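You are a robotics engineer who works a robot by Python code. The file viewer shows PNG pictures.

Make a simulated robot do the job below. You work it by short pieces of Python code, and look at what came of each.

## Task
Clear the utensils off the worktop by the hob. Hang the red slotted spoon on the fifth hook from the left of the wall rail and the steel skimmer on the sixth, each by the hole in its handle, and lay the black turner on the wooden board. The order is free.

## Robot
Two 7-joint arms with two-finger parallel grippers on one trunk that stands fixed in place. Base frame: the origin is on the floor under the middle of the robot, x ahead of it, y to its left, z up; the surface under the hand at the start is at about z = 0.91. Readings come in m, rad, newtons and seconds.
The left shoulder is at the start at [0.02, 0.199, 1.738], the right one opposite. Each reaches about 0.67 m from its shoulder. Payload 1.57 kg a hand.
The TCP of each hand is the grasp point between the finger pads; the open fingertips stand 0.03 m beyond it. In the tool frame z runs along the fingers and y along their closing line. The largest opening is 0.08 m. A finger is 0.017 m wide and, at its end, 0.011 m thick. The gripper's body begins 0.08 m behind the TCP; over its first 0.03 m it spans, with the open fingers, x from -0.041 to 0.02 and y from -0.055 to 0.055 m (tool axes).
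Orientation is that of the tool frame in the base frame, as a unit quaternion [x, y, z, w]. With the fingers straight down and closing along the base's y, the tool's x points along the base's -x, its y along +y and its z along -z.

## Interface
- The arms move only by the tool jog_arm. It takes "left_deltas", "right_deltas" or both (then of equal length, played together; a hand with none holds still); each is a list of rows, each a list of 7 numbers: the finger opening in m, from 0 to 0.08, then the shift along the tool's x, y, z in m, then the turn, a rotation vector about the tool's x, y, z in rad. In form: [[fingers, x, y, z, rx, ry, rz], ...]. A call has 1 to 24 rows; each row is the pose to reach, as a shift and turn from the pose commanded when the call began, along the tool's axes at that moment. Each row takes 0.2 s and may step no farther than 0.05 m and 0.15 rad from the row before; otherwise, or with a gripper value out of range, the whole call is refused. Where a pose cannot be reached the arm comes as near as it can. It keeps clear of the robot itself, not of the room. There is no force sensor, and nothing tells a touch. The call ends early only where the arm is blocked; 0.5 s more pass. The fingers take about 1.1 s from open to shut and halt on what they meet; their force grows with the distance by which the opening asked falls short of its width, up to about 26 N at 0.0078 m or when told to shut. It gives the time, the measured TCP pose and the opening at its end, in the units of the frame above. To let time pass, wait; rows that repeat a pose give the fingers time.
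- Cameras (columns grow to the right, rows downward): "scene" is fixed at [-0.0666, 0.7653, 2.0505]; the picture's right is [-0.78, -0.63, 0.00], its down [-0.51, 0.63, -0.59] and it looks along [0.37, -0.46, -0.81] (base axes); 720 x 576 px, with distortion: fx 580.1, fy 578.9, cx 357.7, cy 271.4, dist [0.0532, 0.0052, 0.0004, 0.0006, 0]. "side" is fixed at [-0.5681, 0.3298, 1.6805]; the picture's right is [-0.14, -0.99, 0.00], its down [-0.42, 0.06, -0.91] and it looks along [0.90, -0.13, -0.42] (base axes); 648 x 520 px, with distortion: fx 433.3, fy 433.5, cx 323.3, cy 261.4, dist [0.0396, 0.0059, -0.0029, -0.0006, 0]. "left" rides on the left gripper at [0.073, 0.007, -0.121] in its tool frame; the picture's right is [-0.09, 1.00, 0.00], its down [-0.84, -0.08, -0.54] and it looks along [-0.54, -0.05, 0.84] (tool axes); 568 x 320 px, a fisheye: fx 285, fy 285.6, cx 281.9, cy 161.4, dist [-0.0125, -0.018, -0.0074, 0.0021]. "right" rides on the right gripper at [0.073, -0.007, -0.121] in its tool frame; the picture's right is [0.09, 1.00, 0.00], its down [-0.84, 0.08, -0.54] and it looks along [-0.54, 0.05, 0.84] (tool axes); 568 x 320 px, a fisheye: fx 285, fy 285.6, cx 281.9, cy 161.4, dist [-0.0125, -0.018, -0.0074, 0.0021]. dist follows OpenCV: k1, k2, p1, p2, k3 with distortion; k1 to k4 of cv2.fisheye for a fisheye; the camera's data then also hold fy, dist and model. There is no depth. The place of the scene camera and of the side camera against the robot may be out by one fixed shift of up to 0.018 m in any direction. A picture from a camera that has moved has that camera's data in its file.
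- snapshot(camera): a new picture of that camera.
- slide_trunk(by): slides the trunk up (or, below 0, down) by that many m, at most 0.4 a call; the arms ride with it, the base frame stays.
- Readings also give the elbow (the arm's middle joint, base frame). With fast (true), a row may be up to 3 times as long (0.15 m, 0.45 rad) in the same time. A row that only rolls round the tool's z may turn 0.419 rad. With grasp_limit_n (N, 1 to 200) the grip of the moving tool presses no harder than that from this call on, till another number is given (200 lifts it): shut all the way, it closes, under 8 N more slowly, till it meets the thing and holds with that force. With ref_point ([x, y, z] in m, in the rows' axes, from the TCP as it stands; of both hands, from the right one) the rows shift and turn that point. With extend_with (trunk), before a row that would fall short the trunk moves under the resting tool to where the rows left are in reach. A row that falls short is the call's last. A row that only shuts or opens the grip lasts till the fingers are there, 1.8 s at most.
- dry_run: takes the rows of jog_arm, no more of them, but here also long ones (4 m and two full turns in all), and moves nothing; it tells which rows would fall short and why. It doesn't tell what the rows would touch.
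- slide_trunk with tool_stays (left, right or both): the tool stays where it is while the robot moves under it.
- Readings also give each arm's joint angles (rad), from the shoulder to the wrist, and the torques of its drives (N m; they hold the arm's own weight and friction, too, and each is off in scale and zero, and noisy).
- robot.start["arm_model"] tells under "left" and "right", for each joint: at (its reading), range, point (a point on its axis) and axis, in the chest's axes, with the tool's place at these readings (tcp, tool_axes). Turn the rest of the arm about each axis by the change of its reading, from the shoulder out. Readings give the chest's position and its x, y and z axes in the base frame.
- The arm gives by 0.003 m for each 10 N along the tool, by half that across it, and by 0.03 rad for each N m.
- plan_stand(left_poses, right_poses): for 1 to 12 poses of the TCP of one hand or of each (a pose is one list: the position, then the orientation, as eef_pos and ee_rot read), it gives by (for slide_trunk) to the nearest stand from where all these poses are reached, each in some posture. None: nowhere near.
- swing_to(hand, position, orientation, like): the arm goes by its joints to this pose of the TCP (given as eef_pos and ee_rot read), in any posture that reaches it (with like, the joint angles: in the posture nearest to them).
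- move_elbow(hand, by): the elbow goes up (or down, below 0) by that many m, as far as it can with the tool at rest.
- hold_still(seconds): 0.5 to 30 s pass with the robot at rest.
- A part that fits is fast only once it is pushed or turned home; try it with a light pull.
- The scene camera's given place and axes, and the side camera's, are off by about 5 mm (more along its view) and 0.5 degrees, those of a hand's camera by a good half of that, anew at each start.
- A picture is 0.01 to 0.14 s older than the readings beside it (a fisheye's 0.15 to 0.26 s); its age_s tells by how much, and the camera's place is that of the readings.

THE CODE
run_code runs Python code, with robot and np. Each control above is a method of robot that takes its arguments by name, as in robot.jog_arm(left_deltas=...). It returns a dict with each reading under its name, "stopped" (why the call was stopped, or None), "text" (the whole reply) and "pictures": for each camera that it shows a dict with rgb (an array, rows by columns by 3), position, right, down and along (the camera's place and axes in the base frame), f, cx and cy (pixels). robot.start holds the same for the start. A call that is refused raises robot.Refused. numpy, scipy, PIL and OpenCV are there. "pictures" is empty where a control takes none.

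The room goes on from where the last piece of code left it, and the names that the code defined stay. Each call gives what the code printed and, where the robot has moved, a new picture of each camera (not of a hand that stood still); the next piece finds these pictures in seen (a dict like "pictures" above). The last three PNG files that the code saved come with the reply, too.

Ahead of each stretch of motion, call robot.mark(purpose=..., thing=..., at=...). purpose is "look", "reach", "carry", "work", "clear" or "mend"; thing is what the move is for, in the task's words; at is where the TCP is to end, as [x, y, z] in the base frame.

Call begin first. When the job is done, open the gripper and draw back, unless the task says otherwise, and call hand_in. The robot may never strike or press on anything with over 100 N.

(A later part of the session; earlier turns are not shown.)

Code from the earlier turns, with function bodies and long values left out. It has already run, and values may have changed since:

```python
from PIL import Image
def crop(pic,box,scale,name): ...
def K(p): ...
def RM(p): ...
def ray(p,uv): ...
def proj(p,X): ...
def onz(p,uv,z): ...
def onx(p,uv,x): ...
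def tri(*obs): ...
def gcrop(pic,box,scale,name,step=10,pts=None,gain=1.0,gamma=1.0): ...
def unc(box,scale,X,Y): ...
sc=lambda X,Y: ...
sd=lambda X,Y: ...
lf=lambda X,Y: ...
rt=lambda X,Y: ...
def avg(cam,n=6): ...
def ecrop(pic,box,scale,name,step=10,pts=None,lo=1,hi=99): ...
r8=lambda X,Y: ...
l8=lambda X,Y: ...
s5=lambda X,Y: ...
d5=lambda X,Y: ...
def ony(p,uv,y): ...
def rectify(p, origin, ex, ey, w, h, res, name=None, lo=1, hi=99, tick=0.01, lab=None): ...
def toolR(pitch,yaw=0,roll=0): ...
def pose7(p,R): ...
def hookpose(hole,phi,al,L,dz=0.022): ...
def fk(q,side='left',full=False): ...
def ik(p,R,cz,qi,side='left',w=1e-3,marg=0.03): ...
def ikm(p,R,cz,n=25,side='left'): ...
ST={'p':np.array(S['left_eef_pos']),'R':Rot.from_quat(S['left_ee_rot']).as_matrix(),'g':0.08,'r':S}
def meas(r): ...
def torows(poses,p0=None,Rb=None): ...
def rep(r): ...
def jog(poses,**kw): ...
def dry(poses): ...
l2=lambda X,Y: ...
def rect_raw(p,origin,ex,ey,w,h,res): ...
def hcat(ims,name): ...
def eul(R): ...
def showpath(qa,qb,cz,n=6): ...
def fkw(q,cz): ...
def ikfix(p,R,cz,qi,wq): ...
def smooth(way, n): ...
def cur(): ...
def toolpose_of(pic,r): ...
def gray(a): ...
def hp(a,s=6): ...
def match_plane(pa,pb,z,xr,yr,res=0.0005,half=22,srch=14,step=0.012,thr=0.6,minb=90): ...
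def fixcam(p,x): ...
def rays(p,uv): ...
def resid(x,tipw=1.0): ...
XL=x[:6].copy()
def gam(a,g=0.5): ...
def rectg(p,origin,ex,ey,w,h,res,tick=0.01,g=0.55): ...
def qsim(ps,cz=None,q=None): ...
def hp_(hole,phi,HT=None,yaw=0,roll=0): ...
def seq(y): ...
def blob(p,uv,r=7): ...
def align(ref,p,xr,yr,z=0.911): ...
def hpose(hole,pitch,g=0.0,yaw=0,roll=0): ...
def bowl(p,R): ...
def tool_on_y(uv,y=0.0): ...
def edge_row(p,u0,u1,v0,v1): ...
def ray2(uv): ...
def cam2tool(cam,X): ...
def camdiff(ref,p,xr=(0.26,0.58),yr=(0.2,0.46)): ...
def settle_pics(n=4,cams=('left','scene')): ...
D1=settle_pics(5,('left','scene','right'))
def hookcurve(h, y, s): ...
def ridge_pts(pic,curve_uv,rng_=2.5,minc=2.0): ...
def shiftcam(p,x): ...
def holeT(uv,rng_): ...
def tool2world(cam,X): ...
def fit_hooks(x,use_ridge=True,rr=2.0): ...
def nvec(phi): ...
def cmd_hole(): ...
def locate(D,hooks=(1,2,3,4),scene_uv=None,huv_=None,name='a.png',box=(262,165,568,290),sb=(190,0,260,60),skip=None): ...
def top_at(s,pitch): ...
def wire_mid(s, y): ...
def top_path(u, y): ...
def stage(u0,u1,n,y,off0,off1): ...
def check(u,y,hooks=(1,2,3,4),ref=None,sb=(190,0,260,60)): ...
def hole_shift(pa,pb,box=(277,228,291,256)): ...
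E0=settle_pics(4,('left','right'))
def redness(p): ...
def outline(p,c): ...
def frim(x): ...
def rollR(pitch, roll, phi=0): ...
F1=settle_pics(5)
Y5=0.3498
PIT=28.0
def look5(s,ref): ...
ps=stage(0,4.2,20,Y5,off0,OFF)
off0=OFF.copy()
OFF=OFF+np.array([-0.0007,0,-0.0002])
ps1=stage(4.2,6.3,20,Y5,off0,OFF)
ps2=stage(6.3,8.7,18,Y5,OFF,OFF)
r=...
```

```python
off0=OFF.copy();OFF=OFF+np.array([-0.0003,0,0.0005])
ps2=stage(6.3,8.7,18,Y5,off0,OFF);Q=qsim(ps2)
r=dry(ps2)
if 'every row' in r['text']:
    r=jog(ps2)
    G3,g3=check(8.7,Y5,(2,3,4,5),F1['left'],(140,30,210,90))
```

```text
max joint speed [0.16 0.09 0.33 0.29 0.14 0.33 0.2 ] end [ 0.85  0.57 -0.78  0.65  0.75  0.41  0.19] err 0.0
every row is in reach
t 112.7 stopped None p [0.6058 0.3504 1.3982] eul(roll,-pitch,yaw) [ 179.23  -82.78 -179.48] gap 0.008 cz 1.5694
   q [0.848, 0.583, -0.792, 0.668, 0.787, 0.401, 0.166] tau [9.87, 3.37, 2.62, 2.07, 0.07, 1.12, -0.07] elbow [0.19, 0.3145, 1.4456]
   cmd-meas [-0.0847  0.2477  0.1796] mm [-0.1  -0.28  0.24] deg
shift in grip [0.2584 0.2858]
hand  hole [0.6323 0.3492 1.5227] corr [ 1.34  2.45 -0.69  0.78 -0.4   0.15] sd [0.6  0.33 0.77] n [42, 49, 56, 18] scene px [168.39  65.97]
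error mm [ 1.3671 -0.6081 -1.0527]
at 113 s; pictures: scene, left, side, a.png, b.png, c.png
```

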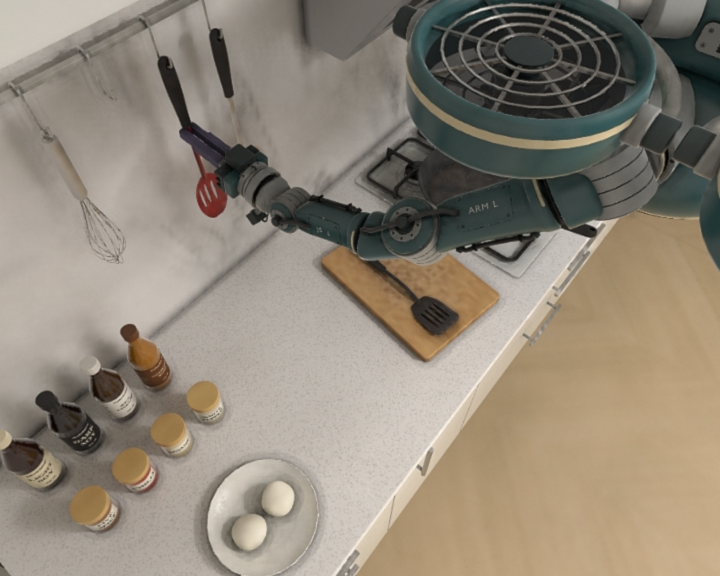

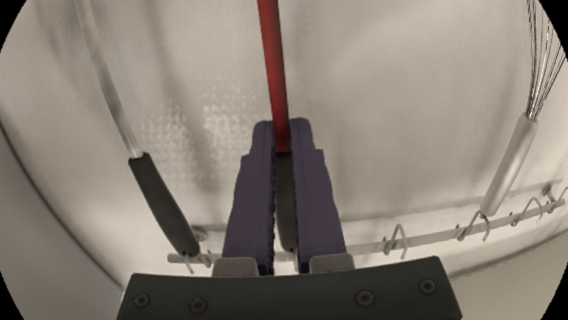

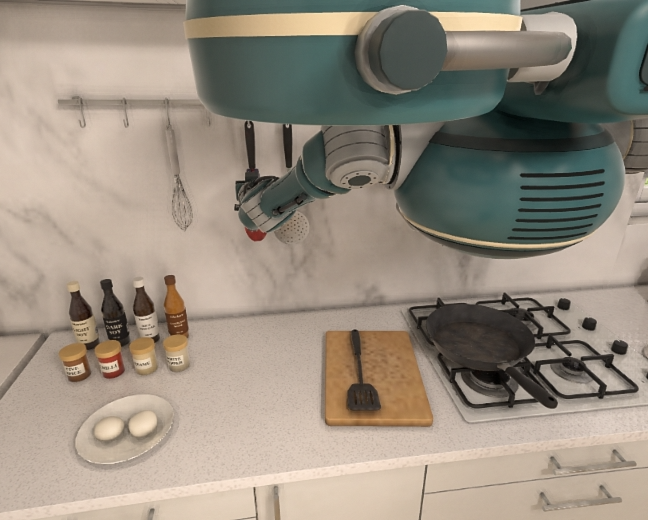

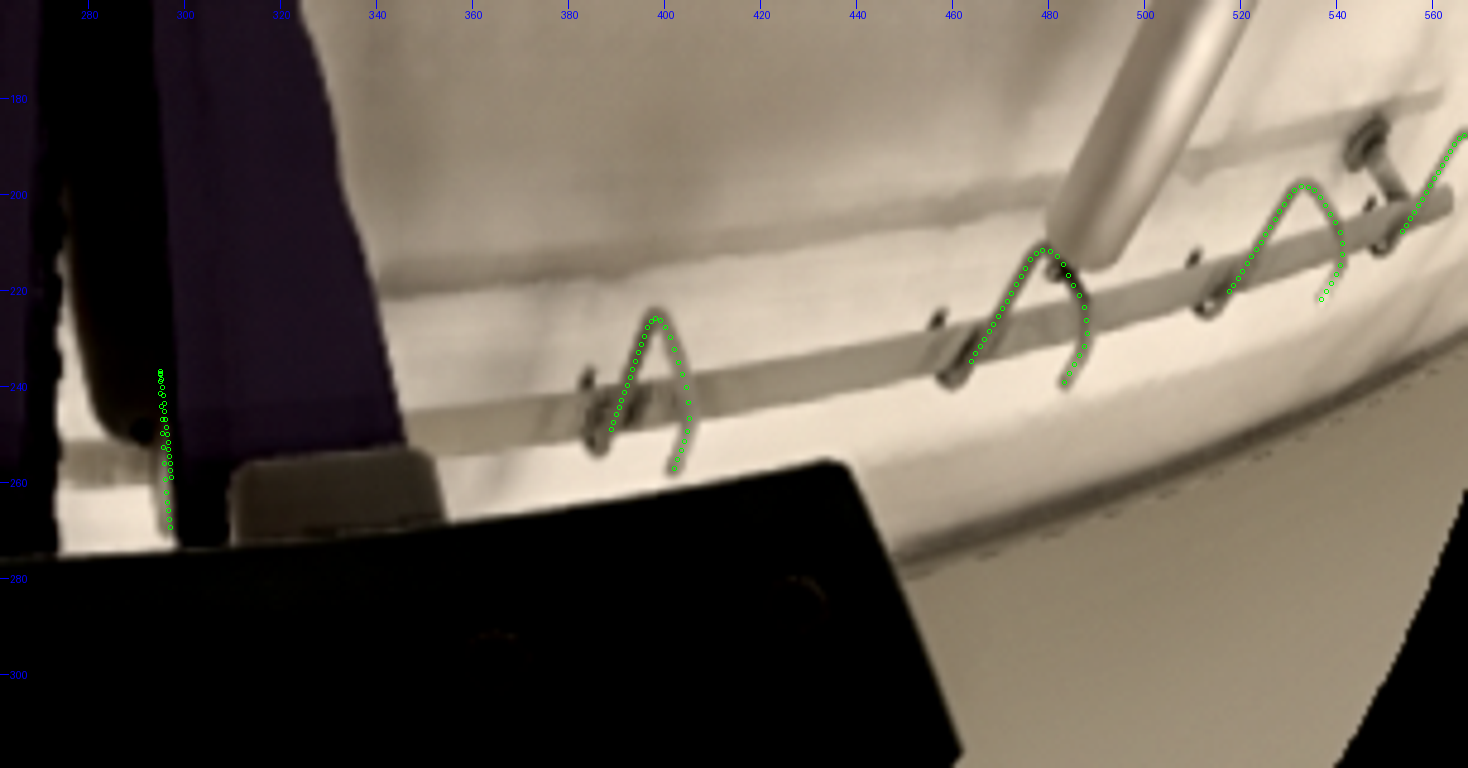

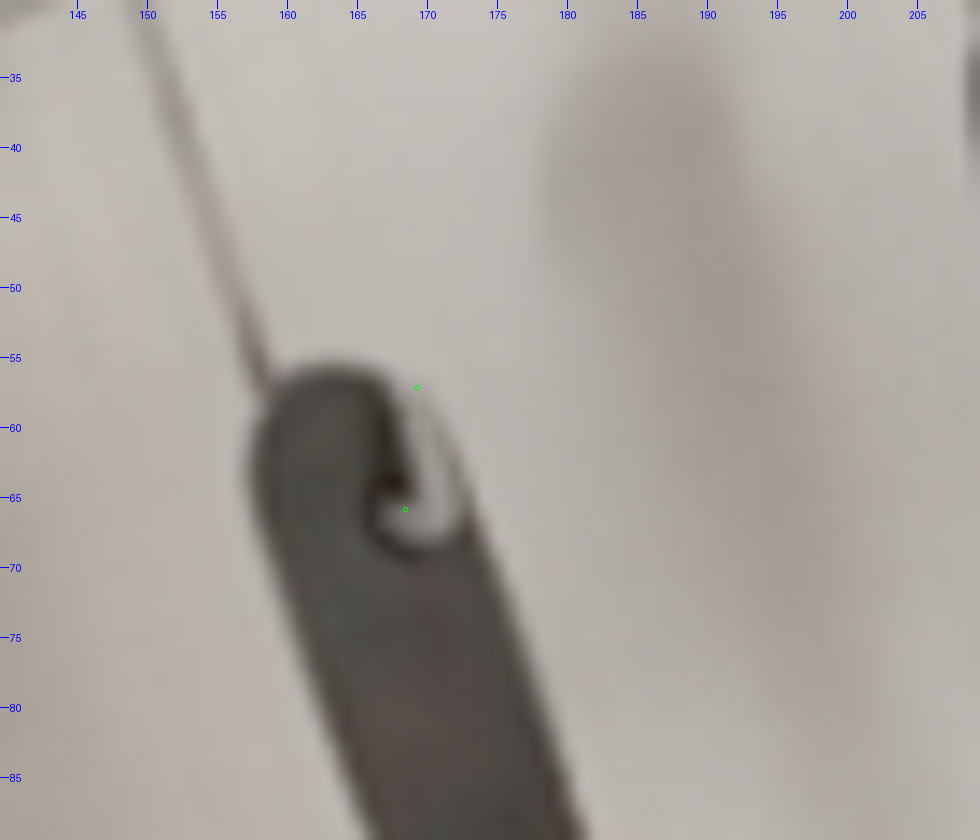

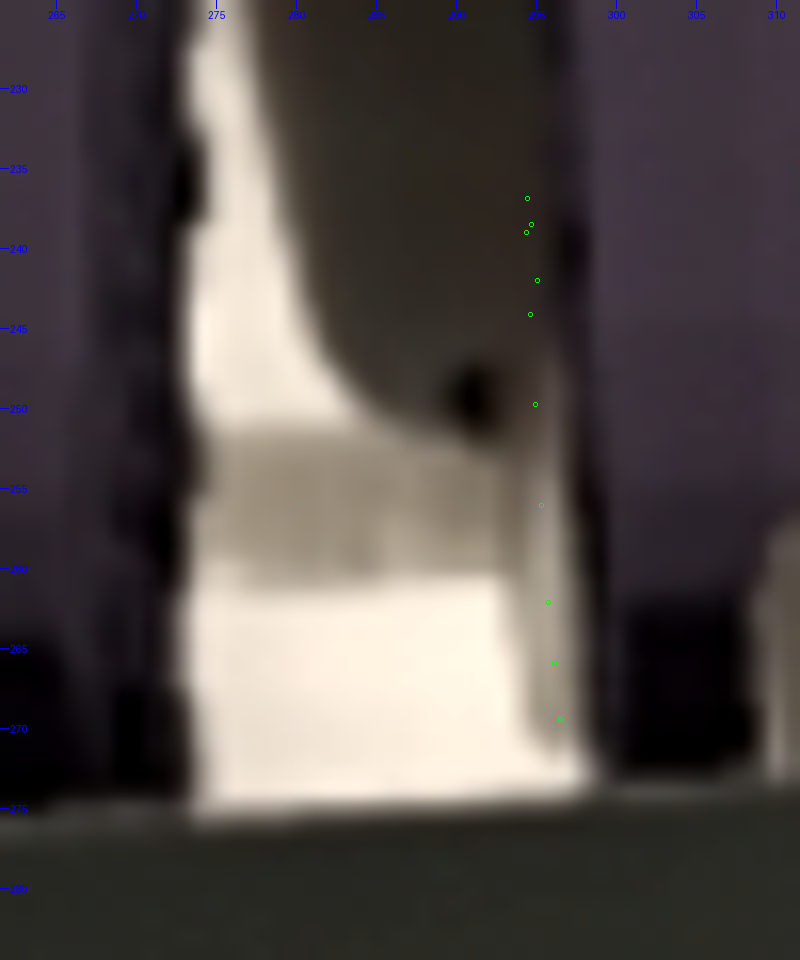

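```python
p0=ST['p'].copy();pend=p0+[-0.14,0.01,-0.04]
robot.mark(purpose="clear",thing="red slotted spoon",at=[float(v) for v in pend])
r=jog([(0.05,ST['p'],ST['R'])])
way=[cur(),(0.06,p0+[-0.03,0,-0.005],toolR(91)),(0.08,pend,toolR(64))]
ps=smooth(way,14);Q=qsim(ps);r=dry(ps)
if 'every row' in r['text']:
    r=jog(ps)
    Z0={c:avg(c,2) for c in ('scene',)}
    robot.hold_still(seconds=1.5)
    Z={c:avg(c,4) for c in ('scene','side','left','right')}
    print('change while waiting',np.abs(gray(Z['scene']['rgb'])-gray(Z0['scene']['rgb']))[0:240,140:280].max())
    gcrop(Z['scene'],(0,0,300,280),4,'a.png',step=20,gamma=0.8)
    gcrop(Z['side'],(40,200,460,490),3,'b.png',step=20,gamma=0.8)
    q=fixcam(Z['left'],XL)
    hcat([rectg(Z['scene'],(0.58,0.26,0.927),(0,-1,0),(-1,0,0),0.40,0.47,0.0007,tick=0.05),Image.fromarray(gam(Z['left']['rgb'],0.7)).crop((150,120,500,320)).resize((1050,600),Image.BICUBIC)],'c.png')
```

```text
t 114.4 stopped None p [0.6048 0.3496 1.3989] eul(roll,-pitch,yaw) [ 176.88  -82.45 -176.96] gap 0.0501 cz 1.5694
   q [0.85, 0.581, -0.794, 0.661, 0.785, 0.412, 0.164] tau [8.93, 3.18, 2.57, 1.82, 0.11, 0.91, -0.08] elbow [0.1893, 0.3171, 1.4458]
   cmd-meas [ 0.9153  1.0477 -0.5204] mm [-0.41  0.04  0.05] deg
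max joint speed [0.49 0.18 0.75 0.69 0.32 0.66 0.44] end [ 0.09  0.75  0.1   1.81  0.65 -0.78  0.13] err 0.0
every row is in reach
t 117.5 stopped None p [0.4647 0.3593 1.3583] eul(roll,-pitch,yaw) [ -0.08 -64.01  -0.08] gap 0.0787 cz 1.569
   q [0.11, 0.59, 0.216, 1.81, 0.661, -0.881, -0.058] tau [5.16, 5.61, 2.82, 2.55, 0.14, 0.76, -0.14] elbow [0.0653, 0.3375, 1.3792]
   cmd-meas [1.0153 1.3477 0.0796] mm [0.04 0.01 0.16] deg
change while waiting 48.0
at 119 s; pictures: scene, left, side, a.png, b.png, c.png
```

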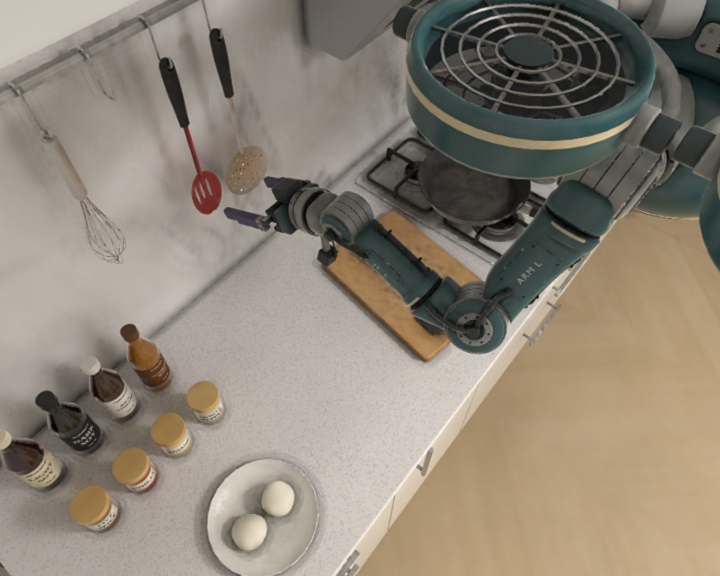

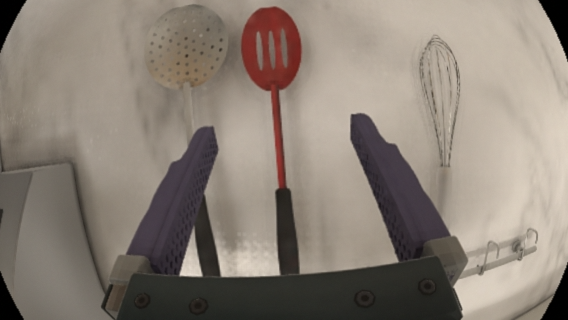

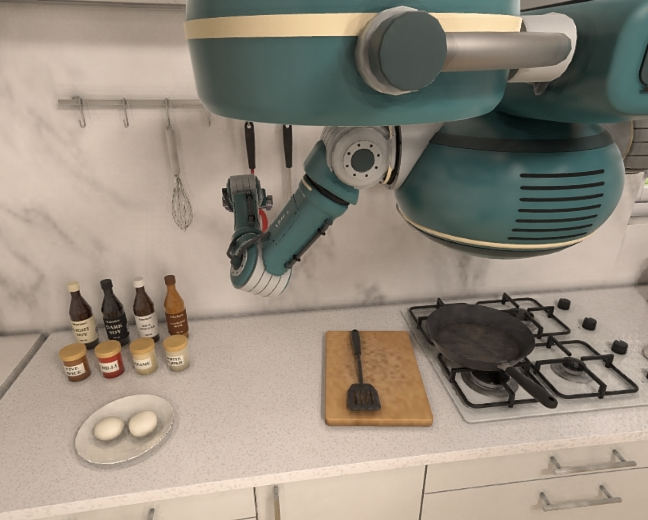

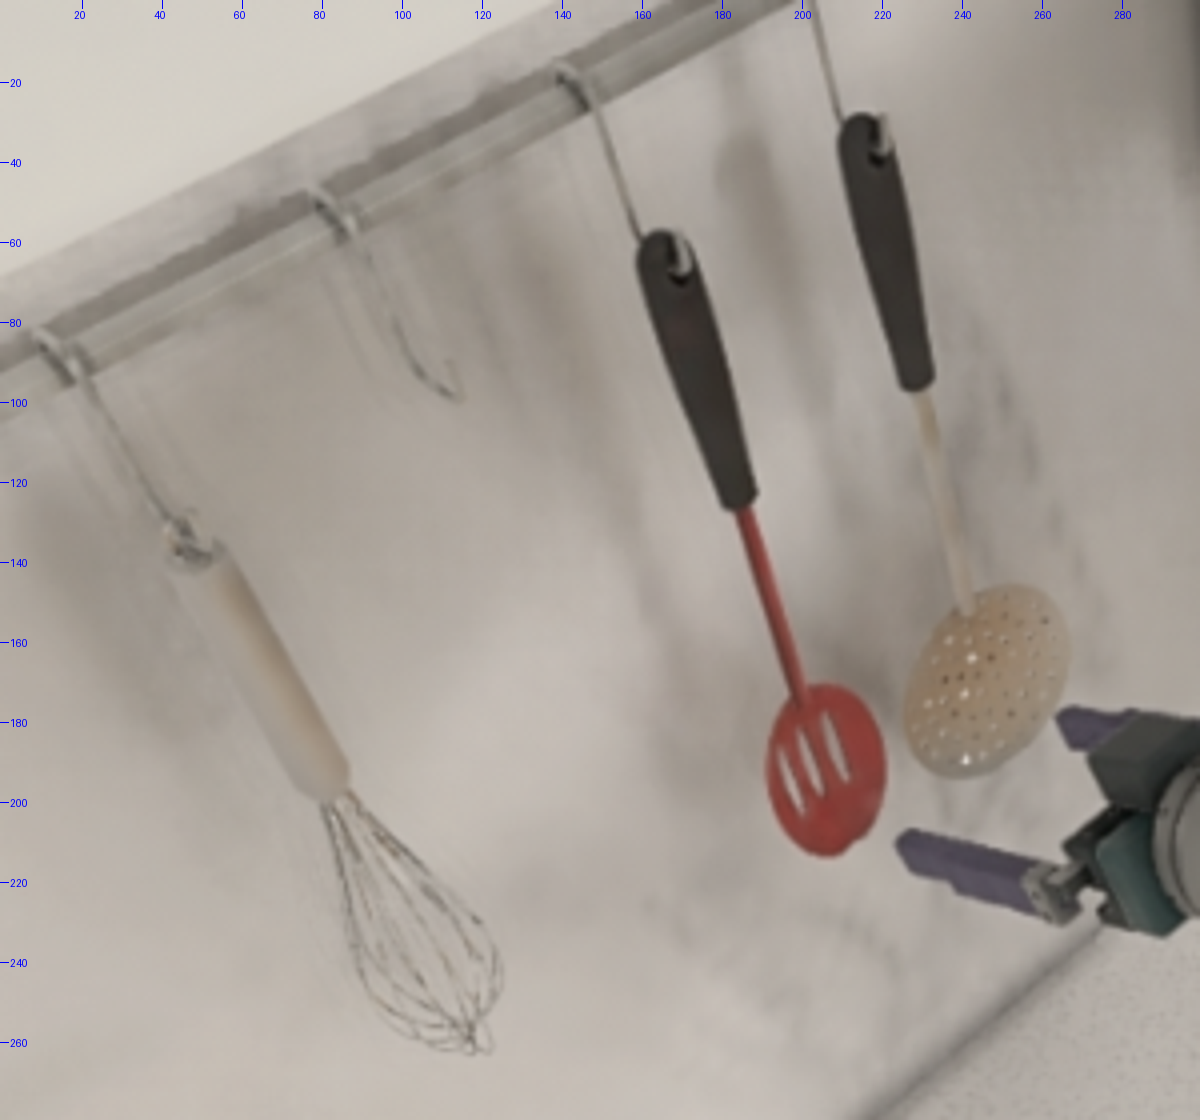

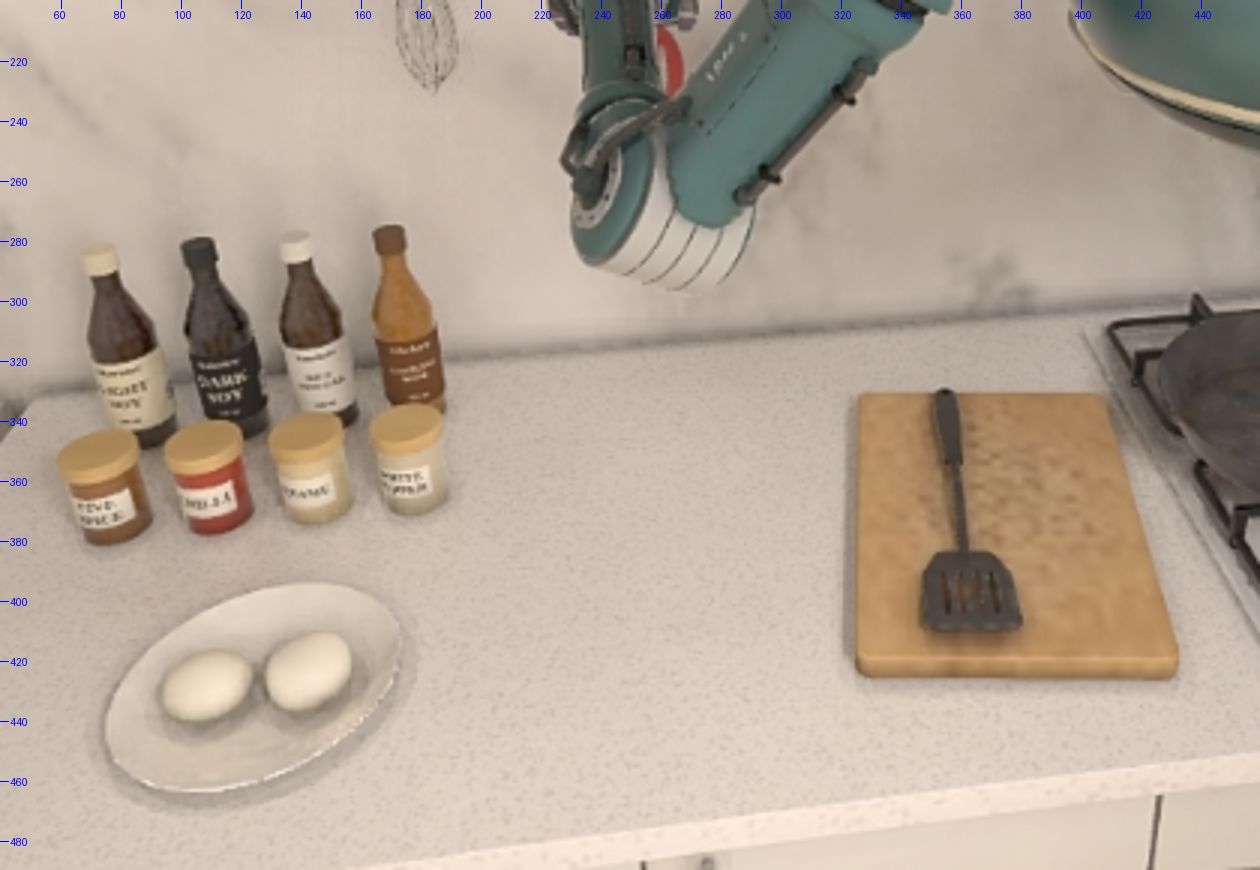

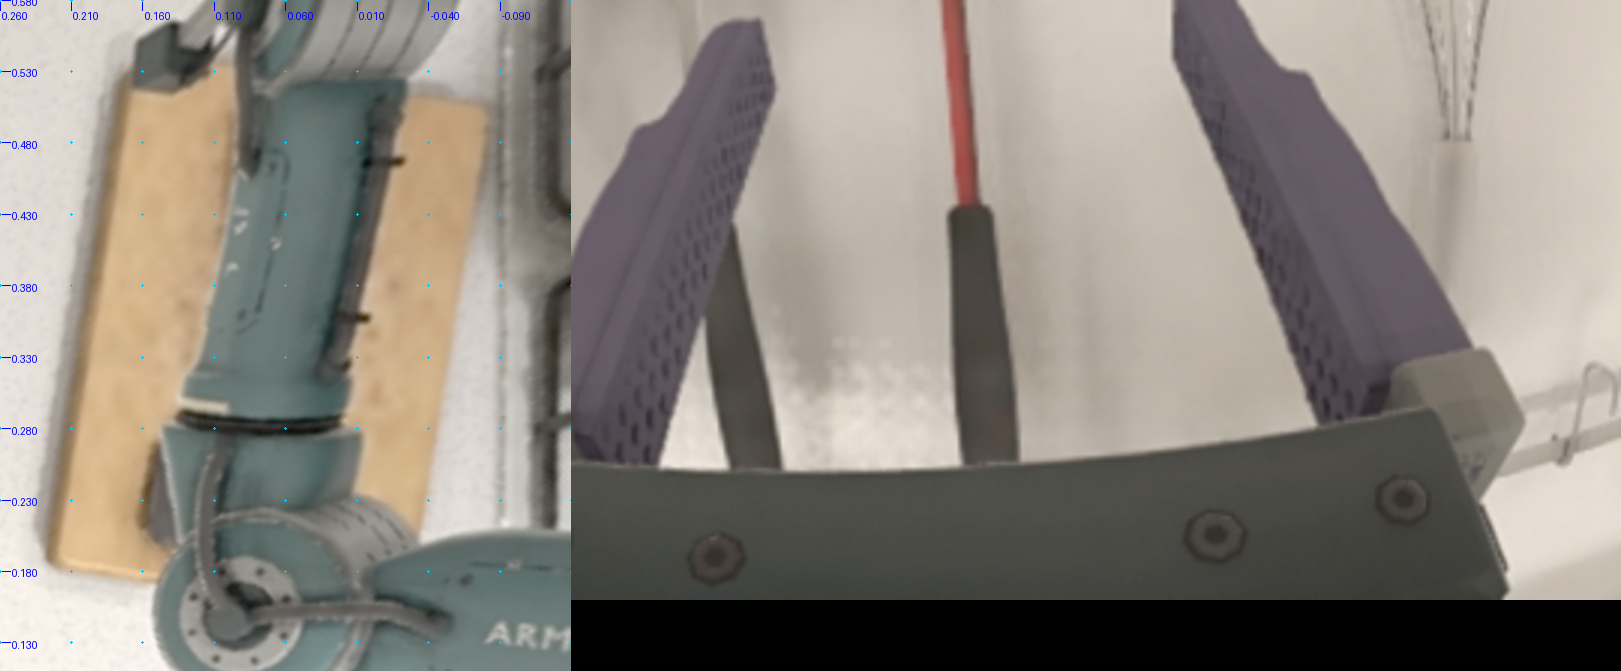

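```python
d=np.abs(gray(Z['scene']['rgb'])-gray(Z0['scene']['rgb']))
print('spoon bowl',d[168:215,188:221].max(),'skimmer bowl',d[144:174,226:262].max(),'fingers',d[172:235,222:290].max(),'handles',d[25:130,155:235].max())
Z2=avg('scene',4);d=np.abs(gray(Z['scene']['rgb'])-gray(Z2['rgb']));print('now',d[168:215,188:221].max(),d[144:174,226:262].max())
hcat([rectg(p,(0.58,0.26,z),(0,-1,0),(-1,0,0),0.40,0.47,0.0007,tick=0.05) for p,z in ((D1['scene'],0.927),(E0['right'],0.935))],'a.png')
```

```text
spoon bowl 2.0 skimmer bowl 2.0 fingers 48.0 handles 3.0
now 2.0 2.0
at 119 s; pictures: a.png
```

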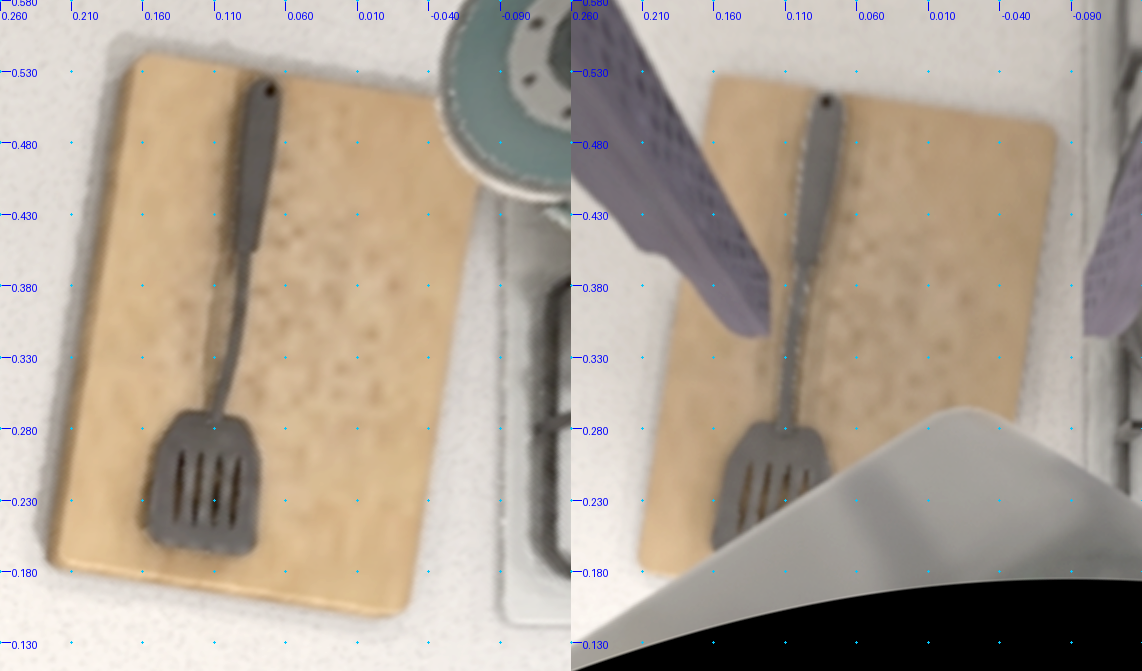

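Request:
hand_in()

```text
Handed in.
```

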